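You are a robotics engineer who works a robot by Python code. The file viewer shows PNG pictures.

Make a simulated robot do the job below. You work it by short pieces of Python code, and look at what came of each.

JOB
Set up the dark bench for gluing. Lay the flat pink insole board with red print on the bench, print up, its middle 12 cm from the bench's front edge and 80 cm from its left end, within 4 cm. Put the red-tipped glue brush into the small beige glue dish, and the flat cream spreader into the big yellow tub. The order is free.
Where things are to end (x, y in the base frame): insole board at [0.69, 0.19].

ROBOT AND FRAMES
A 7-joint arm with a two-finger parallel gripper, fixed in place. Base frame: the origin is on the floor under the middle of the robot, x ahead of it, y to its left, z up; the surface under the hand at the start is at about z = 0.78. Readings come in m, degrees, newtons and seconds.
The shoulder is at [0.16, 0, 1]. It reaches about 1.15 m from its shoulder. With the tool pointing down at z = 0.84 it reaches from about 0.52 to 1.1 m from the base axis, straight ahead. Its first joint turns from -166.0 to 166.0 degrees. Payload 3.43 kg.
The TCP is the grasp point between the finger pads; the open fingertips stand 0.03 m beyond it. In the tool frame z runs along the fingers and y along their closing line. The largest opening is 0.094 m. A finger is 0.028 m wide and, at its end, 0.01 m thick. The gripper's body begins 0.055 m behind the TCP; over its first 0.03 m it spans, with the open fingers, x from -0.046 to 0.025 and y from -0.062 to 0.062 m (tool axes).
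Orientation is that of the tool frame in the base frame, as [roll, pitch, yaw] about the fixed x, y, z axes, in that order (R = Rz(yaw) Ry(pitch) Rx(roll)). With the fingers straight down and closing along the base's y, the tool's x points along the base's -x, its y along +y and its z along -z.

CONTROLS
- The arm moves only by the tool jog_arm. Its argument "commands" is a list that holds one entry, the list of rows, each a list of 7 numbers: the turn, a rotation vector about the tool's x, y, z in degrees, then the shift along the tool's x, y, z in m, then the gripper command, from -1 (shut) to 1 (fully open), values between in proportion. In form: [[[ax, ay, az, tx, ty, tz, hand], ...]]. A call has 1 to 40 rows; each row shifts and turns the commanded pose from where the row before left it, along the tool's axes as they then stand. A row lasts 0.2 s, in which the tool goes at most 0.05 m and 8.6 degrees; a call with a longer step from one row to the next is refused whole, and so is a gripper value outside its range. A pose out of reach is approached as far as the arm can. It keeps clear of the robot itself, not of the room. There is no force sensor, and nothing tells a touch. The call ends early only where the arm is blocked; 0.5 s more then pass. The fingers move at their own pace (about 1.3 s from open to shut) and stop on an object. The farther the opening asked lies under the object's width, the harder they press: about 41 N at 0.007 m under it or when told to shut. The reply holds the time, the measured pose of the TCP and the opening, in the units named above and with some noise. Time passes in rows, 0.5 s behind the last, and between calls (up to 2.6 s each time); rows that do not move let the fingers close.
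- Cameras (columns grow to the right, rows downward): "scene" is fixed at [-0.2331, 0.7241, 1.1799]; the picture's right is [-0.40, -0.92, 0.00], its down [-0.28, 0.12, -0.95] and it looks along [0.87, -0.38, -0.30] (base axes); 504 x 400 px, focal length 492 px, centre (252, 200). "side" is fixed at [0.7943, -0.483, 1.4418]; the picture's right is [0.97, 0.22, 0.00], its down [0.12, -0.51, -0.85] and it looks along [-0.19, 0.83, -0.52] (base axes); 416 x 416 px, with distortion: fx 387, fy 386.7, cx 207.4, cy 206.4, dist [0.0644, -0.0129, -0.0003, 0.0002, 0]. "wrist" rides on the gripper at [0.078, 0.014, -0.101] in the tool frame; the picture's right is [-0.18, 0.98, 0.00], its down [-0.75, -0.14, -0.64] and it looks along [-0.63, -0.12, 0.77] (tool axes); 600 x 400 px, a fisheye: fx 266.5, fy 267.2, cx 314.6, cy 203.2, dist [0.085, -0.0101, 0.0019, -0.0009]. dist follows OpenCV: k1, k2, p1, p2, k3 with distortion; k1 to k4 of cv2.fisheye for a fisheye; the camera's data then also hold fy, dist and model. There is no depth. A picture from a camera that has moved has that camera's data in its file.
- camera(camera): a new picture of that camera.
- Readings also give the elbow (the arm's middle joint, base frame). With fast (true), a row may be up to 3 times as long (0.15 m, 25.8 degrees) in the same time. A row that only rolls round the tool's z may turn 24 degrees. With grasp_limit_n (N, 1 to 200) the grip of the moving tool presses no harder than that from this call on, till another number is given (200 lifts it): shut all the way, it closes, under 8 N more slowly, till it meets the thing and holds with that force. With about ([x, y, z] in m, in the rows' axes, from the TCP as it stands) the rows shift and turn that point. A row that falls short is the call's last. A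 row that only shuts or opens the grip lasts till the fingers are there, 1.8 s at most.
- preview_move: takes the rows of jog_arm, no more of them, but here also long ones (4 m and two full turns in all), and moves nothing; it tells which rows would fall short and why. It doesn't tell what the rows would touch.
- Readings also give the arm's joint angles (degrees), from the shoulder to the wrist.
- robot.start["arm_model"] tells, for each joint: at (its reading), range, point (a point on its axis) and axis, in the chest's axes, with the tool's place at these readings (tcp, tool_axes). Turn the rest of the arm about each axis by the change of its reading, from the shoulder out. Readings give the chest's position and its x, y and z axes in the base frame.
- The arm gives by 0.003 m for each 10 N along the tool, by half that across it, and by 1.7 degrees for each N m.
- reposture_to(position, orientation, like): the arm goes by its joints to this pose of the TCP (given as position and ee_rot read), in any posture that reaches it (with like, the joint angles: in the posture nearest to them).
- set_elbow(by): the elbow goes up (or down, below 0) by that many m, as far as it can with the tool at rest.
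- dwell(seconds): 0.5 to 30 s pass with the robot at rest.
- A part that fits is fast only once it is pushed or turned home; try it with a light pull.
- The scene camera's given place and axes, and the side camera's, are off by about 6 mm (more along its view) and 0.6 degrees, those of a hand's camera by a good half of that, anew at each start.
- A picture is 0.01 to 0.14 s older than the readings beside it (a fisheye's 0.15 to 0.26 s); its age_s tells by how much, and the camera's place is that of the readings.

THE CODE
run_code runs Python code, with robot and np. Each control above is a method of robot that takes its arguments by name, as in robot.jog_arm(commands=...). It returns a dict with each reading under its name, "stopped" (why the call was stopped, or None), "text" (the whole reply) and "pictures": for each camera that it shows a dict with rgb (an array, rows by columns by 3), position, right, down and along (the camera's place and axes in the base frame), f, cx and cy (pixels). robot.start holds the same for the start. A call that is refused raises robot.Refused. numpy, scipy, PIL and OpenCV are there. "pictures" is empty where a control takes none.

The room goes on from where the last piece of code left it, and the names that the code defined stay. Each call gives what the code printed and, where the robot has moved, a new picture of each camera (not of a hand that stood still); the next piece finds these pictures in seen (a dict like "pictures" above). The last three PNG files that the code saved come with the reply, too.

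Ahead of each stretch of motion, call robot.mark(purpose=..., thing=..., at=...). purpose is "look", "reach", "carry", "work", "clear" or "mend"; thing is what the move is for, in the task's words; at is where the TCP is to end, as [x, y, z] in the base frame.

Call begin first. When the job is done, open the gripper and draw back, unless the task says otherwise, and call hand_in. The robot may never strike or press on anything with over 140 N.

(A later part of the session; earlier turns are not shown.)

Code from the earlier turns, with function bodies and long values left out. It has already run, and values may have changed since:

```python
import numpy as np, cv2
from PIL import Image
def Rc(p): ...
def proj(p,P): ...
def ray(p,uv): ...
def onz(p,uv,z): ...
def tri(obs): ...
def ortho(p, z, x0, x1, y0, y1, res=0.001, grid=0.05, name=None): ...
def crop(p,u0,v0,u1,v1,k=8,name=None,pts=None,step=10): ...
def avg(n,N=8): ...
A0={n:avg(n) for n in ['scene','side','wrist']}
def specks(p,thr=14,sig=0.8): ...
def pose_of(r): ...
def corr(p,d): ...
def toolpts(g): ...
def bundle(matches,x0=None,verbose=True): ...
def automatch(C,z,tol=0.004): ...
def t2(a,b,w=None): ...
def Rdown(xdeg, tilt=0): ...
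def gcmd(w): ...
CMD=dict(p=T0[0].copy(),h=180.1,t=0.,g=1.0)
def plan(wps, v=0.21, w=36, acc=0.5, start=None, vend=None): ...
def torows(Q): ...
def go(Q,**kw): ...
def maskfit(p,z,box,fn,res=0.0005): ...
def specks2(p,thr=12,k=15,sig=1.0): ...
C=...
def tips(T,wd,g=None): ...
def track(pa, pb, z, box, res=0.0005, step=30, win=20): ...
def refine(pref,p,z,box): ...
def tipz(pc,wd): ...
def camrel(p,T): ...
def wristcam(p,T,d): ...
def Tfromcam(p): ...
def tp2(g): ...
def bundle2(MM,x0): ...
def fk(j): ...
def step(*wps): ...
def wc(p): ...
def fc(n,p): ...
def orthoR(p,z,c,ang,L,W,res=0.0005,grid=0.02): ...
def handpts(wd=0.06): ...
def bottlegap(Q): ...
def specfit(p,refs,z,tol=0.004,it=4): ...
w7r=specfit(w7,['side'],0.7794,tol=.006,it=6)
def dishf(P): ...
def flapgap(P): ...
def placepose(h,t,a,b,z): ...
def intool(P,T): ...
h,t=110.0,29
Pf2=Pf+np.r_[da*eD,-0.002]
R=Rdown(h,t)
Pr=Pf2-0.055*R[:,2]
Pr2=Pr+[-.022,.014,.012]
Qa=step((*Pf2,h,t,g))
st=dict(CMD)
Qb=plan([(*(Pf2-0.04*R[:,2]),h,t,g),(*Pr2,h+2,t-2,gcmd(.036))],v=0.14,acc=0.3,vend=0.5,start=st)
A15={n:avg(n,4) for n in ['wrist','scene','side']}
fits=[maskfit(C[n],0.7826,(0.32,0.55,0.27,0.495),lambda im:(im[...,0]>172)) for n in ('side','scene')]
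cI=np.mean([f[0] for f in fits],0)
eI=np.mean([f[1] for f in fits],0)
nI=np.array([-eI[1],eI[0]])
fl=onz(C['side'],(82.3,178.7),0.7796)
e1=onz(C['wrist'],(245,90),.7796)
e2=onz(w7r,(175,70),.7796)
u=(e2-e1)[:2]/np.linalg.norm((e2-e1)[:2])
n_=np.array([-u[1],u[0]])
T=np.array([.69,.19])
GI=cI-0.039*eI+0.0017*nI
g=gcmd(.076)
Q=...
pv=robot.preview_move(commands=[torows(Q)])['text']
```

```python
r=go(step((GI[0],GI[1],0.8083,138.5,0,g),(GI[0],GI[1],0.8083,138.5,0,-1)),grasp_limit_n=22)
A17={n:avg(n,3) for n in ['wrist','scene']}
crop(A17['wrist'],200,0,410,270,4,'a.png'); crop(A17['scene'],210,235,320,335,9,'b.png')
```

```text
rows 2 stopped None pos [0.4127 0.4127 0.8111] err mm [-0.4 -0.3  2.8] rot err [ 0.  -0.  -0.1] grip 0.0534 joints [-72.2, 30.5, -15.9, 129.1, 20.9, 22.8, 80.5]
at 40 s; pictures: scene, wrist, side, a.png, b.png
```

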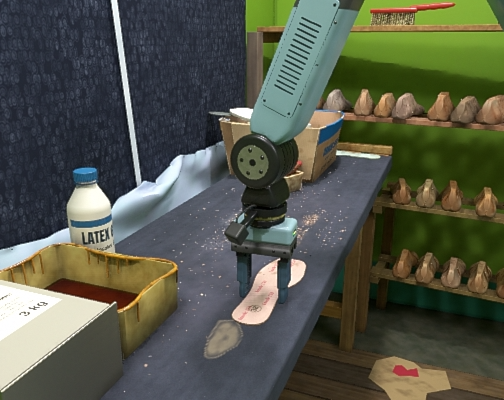

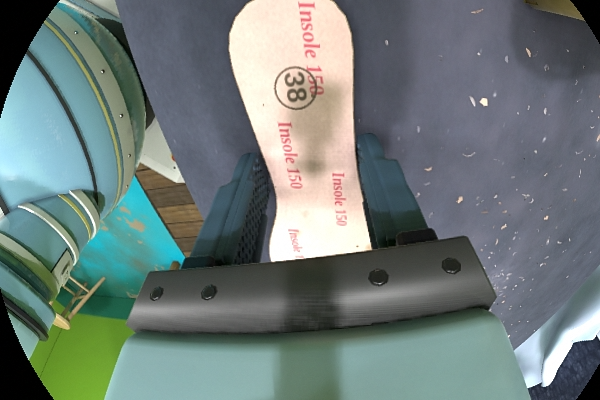

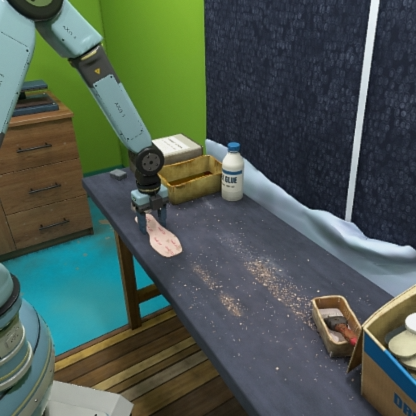

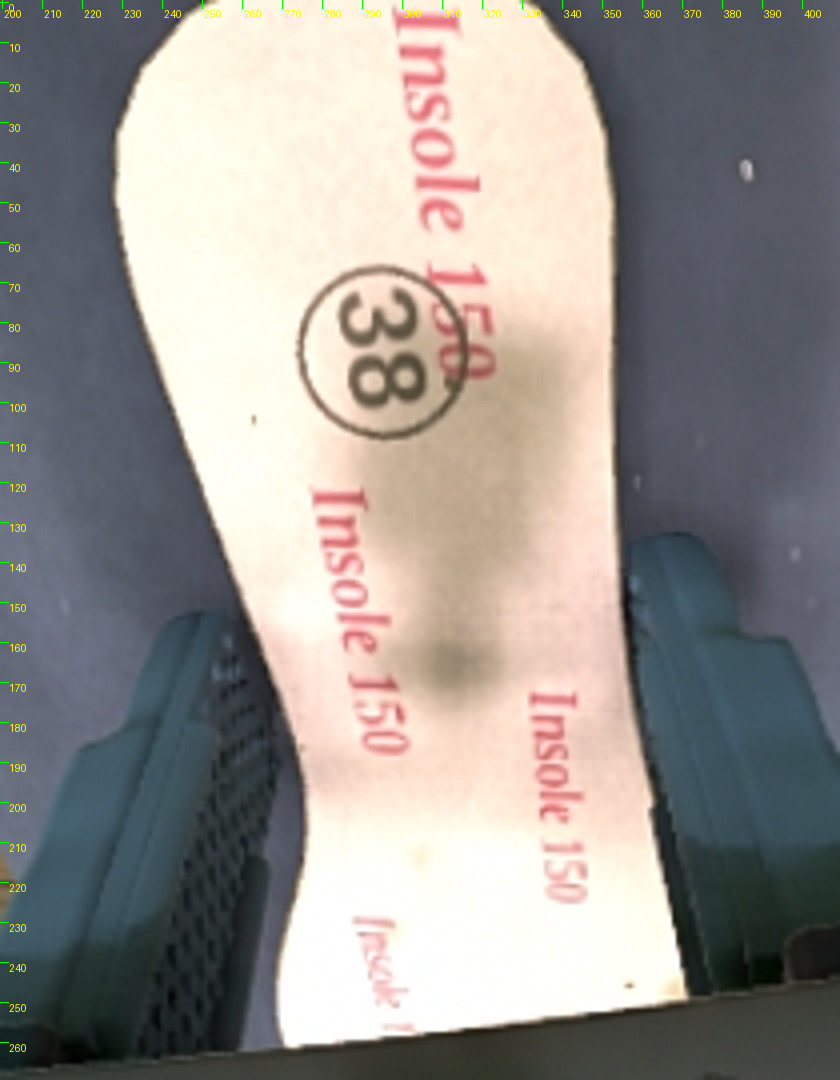

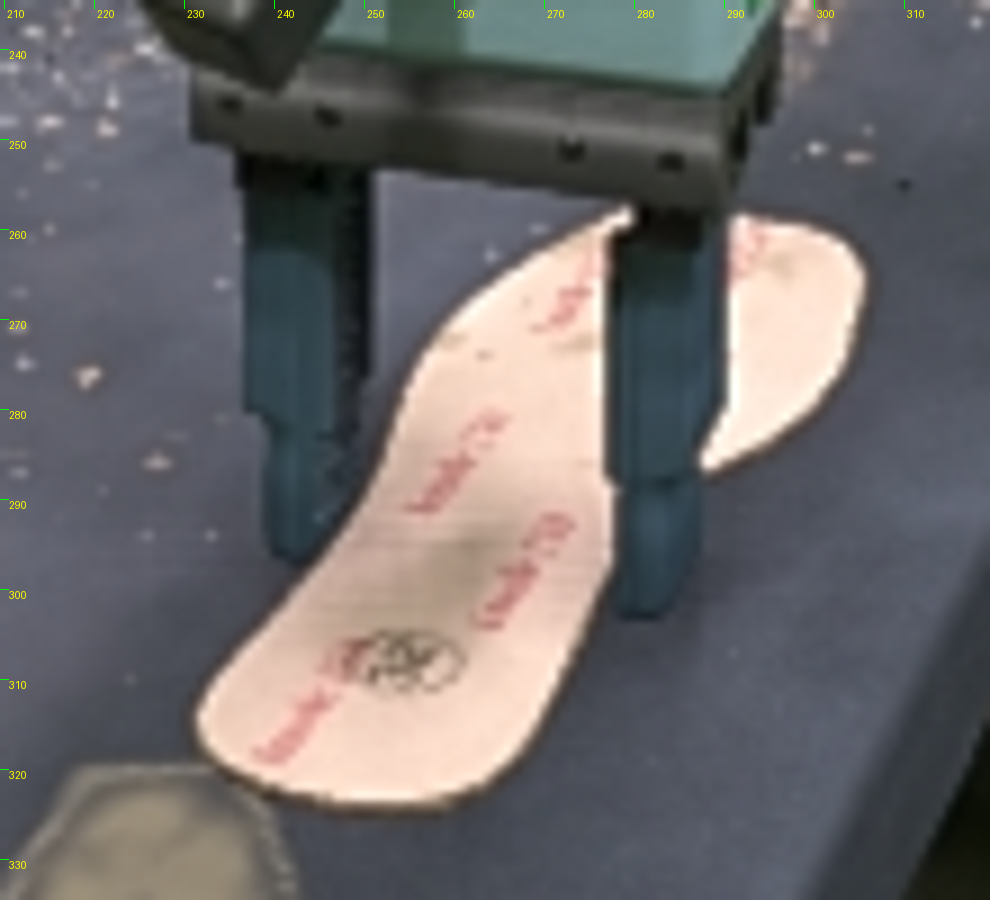

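```python
TI=np.array([.693,.188])-0.035*eI; print(TI)
robot.mark(purpose='carry',thing='pink insole board',at=[float(TI[0]),float(TI[1]),0.811])
Q1=plan([(GI[0]+.001,GI[1],0.824,138.5,0,-1),(GI[0]+.012,GI[1]-.008,0.84,138.5,0,-1)],v=0.1,acc=0.25,vend=0.4)
r=go(Q1)
p=robot.camera(camera='wrist')['pictures']['wrist']
def inmask(p): im=p['rgb'][0:255,200:410].astype(int); return im[...,0]>170
d=(inmask(p)!=inmask(A17['wrist'])).sum()/inmask(A17['wrist']).sum(); print('mask change',d)
if abs(r['grip_width']-.0534)<.003 and d<0.05:
    Q2=plan([(0.54,0.315,0.848,139,0,-1),(TI[0]-.012,TI[1]+.009,0.836,139.5,0,-1),(TI[0],TI[1],0.8108,139.5,0,-1)],v=0.18,acc=0.35,vend=0.1)
    r=go(Q2)
A18={n:avg(n,3) for n in ['wrist','scene','side']}
crop(A18['wrist'],150,0,460,270,4,'a.png')
```

```text
[0.66863848 0.21312998]
rows 4 stopped None pos [0.4237 0.4048 0.8425] err mm [-1.4 -0.2  2.5] rot err [ 0.  -0.  -0.1] grip 0.0534 joints [-72.5, 27.0, -18.3, 128.9, 18.7, 26.4, 80.8]
mask change 0.008783677327871435
rows 15 stopped None pos [0.6683 0.2125 0.812 ] err mm [-0.3 -0.6  1.2] rot err [0.06 0.08 0.  ] grip 0.0534 joints [-35.3, 34.3, -15.5, 119.3, 18.5, 28.5, 46.6]
at 45 s; pictures: scene, wrist, side, a.png
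```

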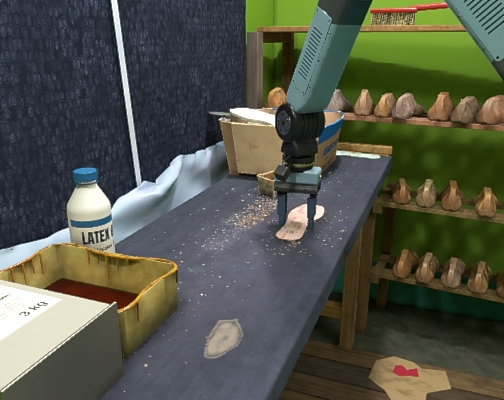

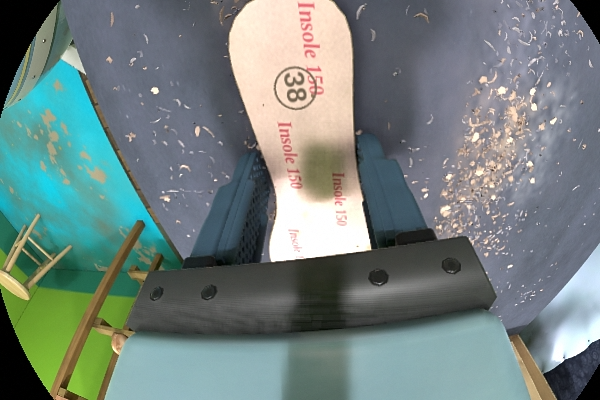

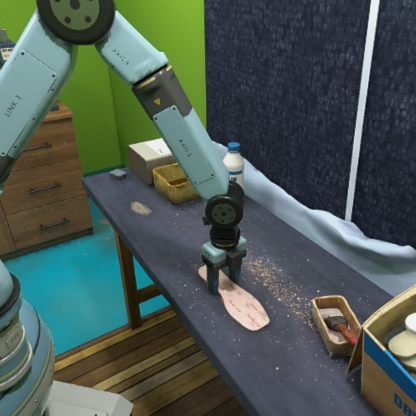

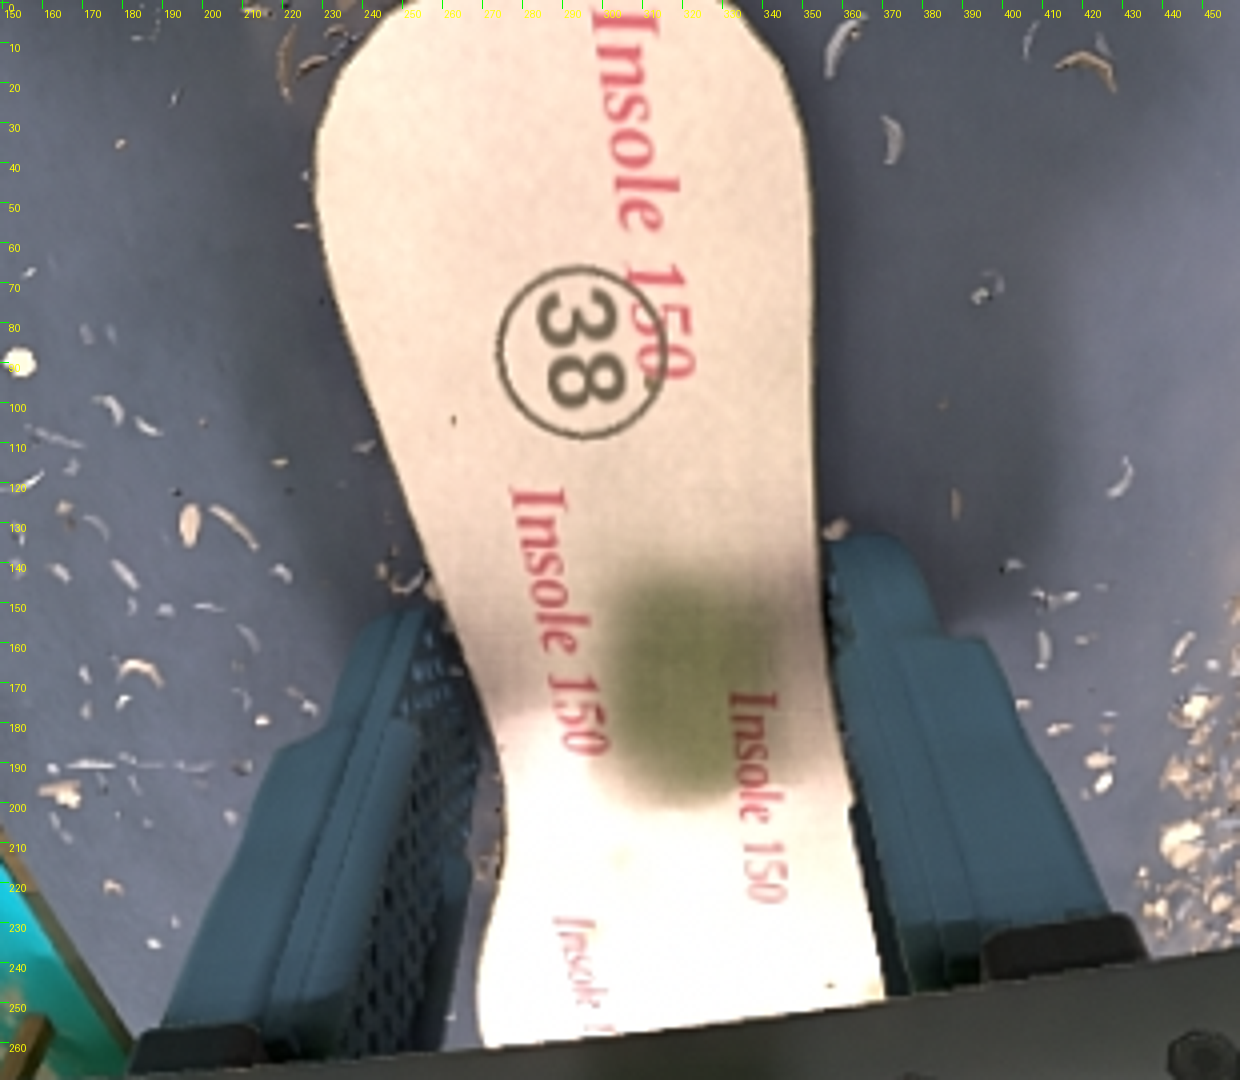

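```python
robot.mark(purpose='clear',thing='pink insole board',at=[0.62,0.235,1.0])
g=gcmd(.072)
Qa=step((TI[0],TI[1],0.8108,139.5,0,g))
st=dict(CMD); st['g']=g
Qb=plan([(TI[0]-.001,TI[1],0.86,139.5,0,gcmd(.082)),(0.62,0.235,1.0,139.5,0,1)],v=0.2,acc=0.45,start=st)
r=go(np.vstack([Qa,Qb[1:]]),grasp_limit_n=200)
A19={n:avg(n,5) for n in ['wrist','scene','side']}
for n in ('side','scene'):
    c,e,P=maskfit(fc(n,A19[n]),0.7826,(0.56,0.81,0.07,0.32),lambda im:(im[...,0]>172))
    print(n,'from front',round((c-e1[:2])@n_,3),'from left',round((c-fl[:2])@u,3))
Image.fromarray(A19['wrist']['rgb']).resize((1500,1000),Image.BICUBIC).save('a.png')
Image.fromarray(np.hstack([A0['side']['rgb'],A19['side']['rgb']])).resize((1664,832),Image.BICUBIC).save('b.png')
Image.fromarray(np.hstack([A0['scene']['rgb'],A19['scene']['rgb']])).resize((1764,700),Image.BICUBIC).save('c.png')
```

```text
rows 9 stopped None pos [0.6194 0.2349 0.9998] err mm [-0.6 -0.1 -0.2] rot err [ 0.  -0.  -0.1] grip 0.0942 joints [-47.7, 14.8, -23.7, 118.6, 7.9, 47.9, 59.9]
centroid [0.6954 0.1855] angle -45.1 along -0.1265 0.1115
[(np.float64(-0.12), np.float64(-23.2), np.float64(20.3)), (np.float64(-0.1), np.float64(-29.5), np.float64(26.0)), (np.float64(-0.08), np.float64(-27.7), np.float64(25.3)), (np.float64(-0.06), np.float64(-25.5), np.float64(25.0)), (np.float64(-0.04), np.float64(-23.4), np.float64(26.1)), (np.float64(-0.02), np.float64(-22.2), np.float64(29.0)), (np.float64(0.0), np.float64(-27.9), np.float64(33.3)), (np.float64(0.02), np.float64(-35.6), np.float64(37.2)), (np.float64(0.04), np.float64(-38.7), np.float64(38.3)), (np.float64(0.06), np.float64(-38.0), np.float64(37.0)), (np.float64(0.08), np.float64(-34.4), np.float64(32.4)), (np.float64(0.1), np.float64(-29.4), np.float64(26.1))]
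side from front 0.116 from left 0.794
centroid [0.694  0.1868] angle -45.0 along -0.1285 0.1144
[(np.float64(-0.12), np.float64(-24.2), np.float64(21.4)), (np.float64(-0.1), np.float64(-29.5), np.float64(26.7)), (np.float64(-0.08), np.float64(-28.1), np.float64(26.3)), (np.float64(-0.06), np.float64(-29.5), np.float64(26.3)), (np.float64(-0.04), np.float64(-23.5), np.float64(26.7)), (np.float64(-0.02), np.float64(-23.5), np.float64(28.8)), (np.float64(0.0), np.float64(-28.8), np.float64(33.4)), (np.float64(0.02), np.float64(-36.6), np.float64(37.6)), (np.float64(0.04), np.float64(-39.8), np.float64(39.1)), (np.float64(0.06), np.float64(-38.7), np.float64(37.3)), (np.float64(0.08), np.float64(-35.2), np.float64(33.8)), (np.float64(0.1), np.float64(-30.2), np.float64(26.3))]
scene from front 0.116 from left 0.792
at 48 s; pictures: scene, wrist, side, a.png, b.png, c.png
```

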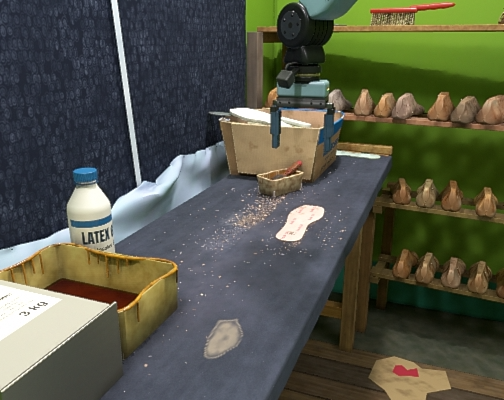

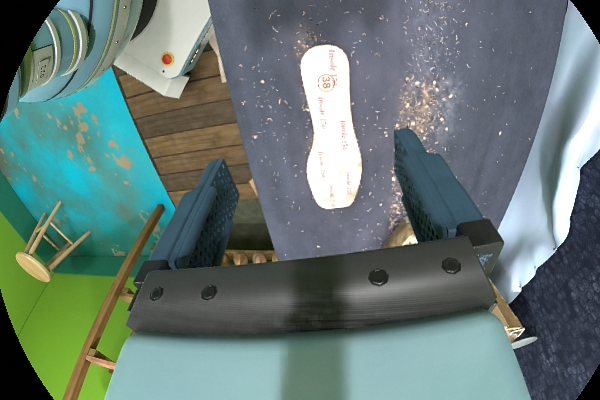

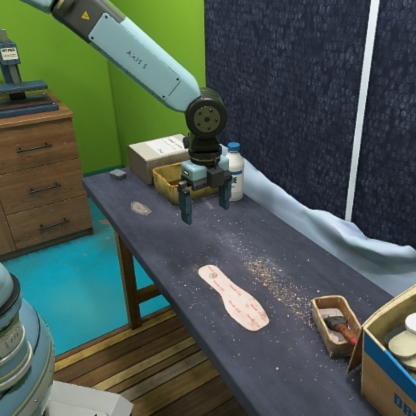

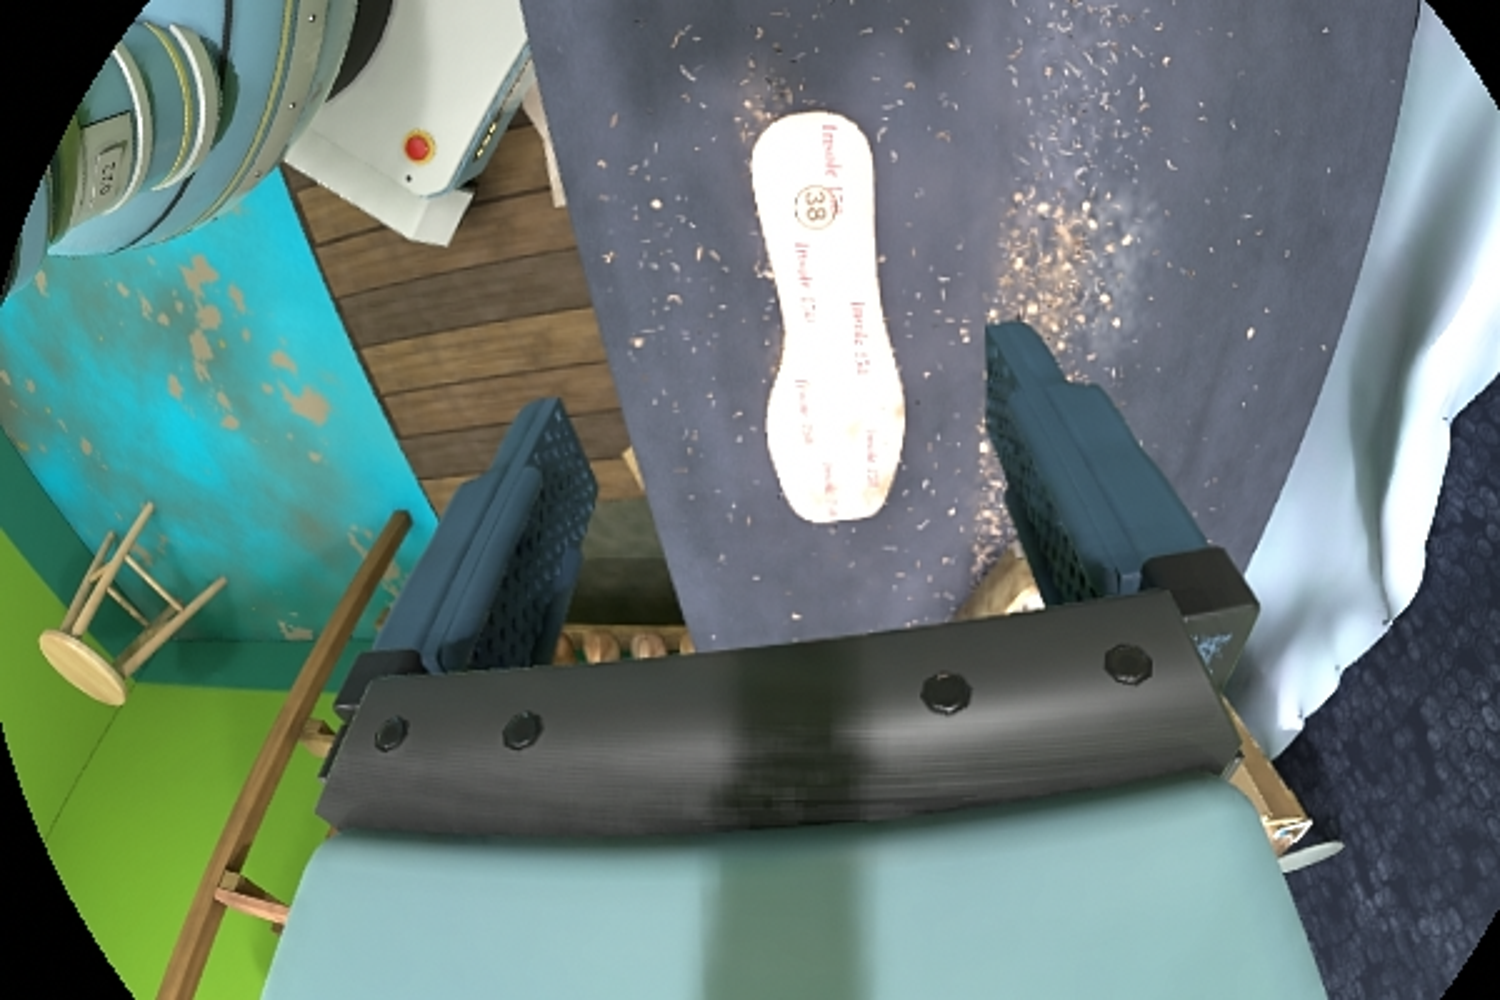

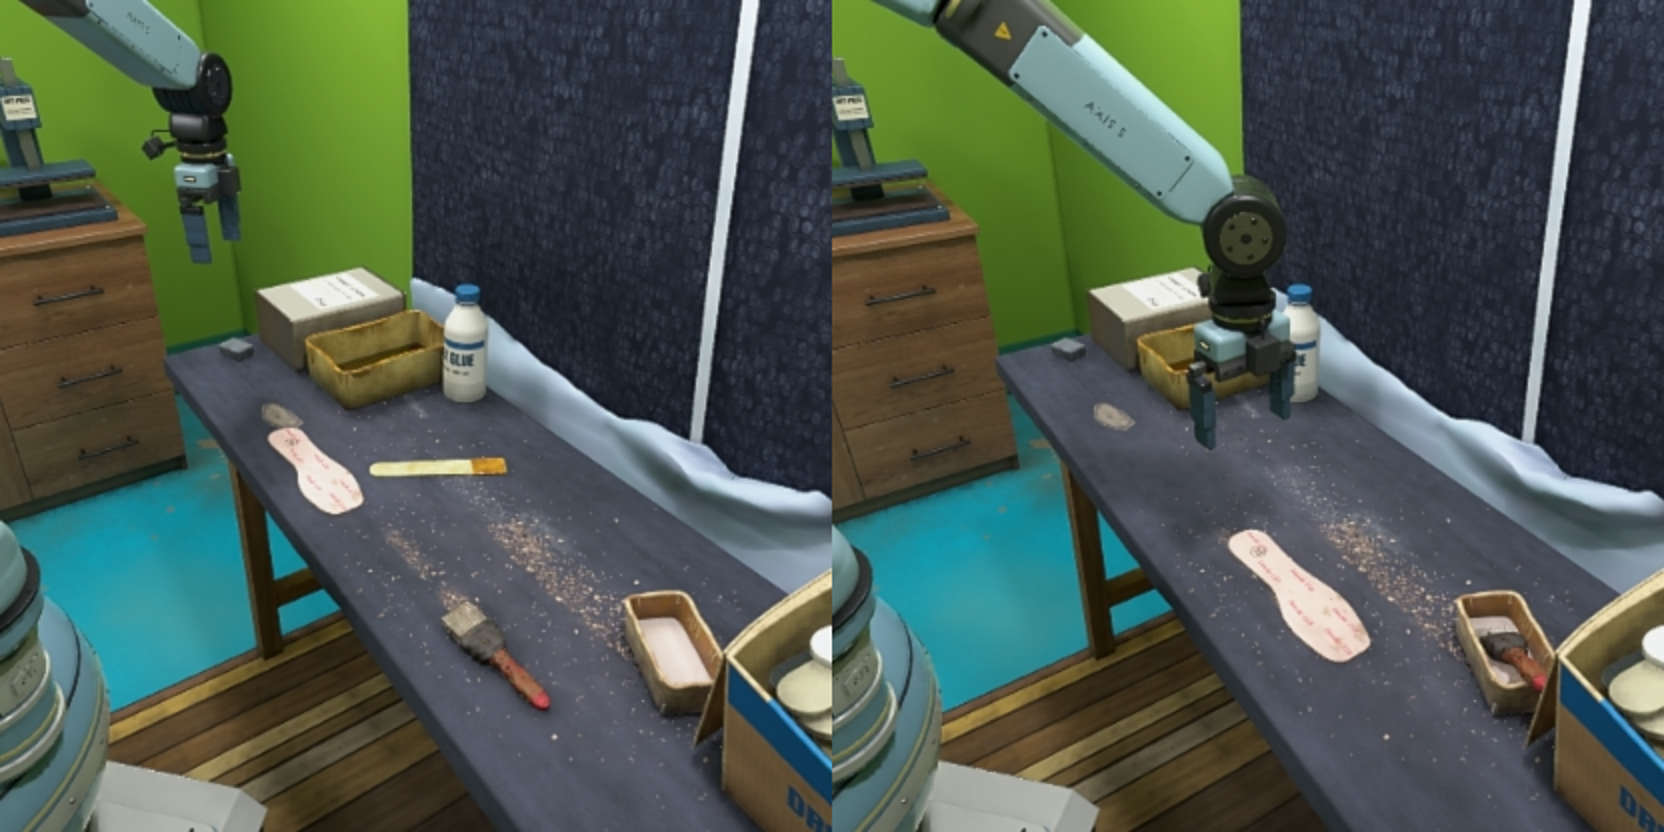

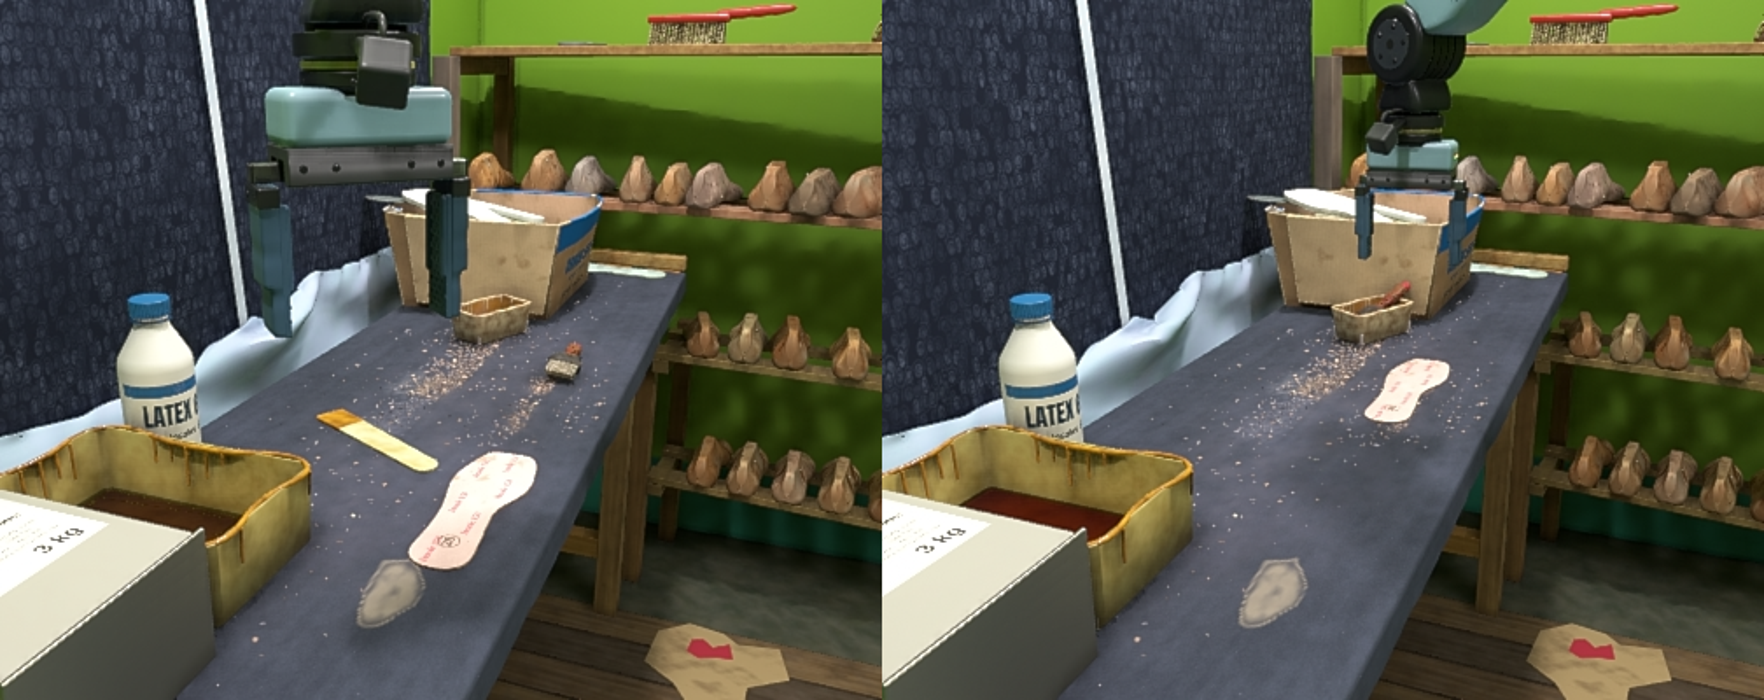

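Request:
hand_in()

```text
Handed in.
```

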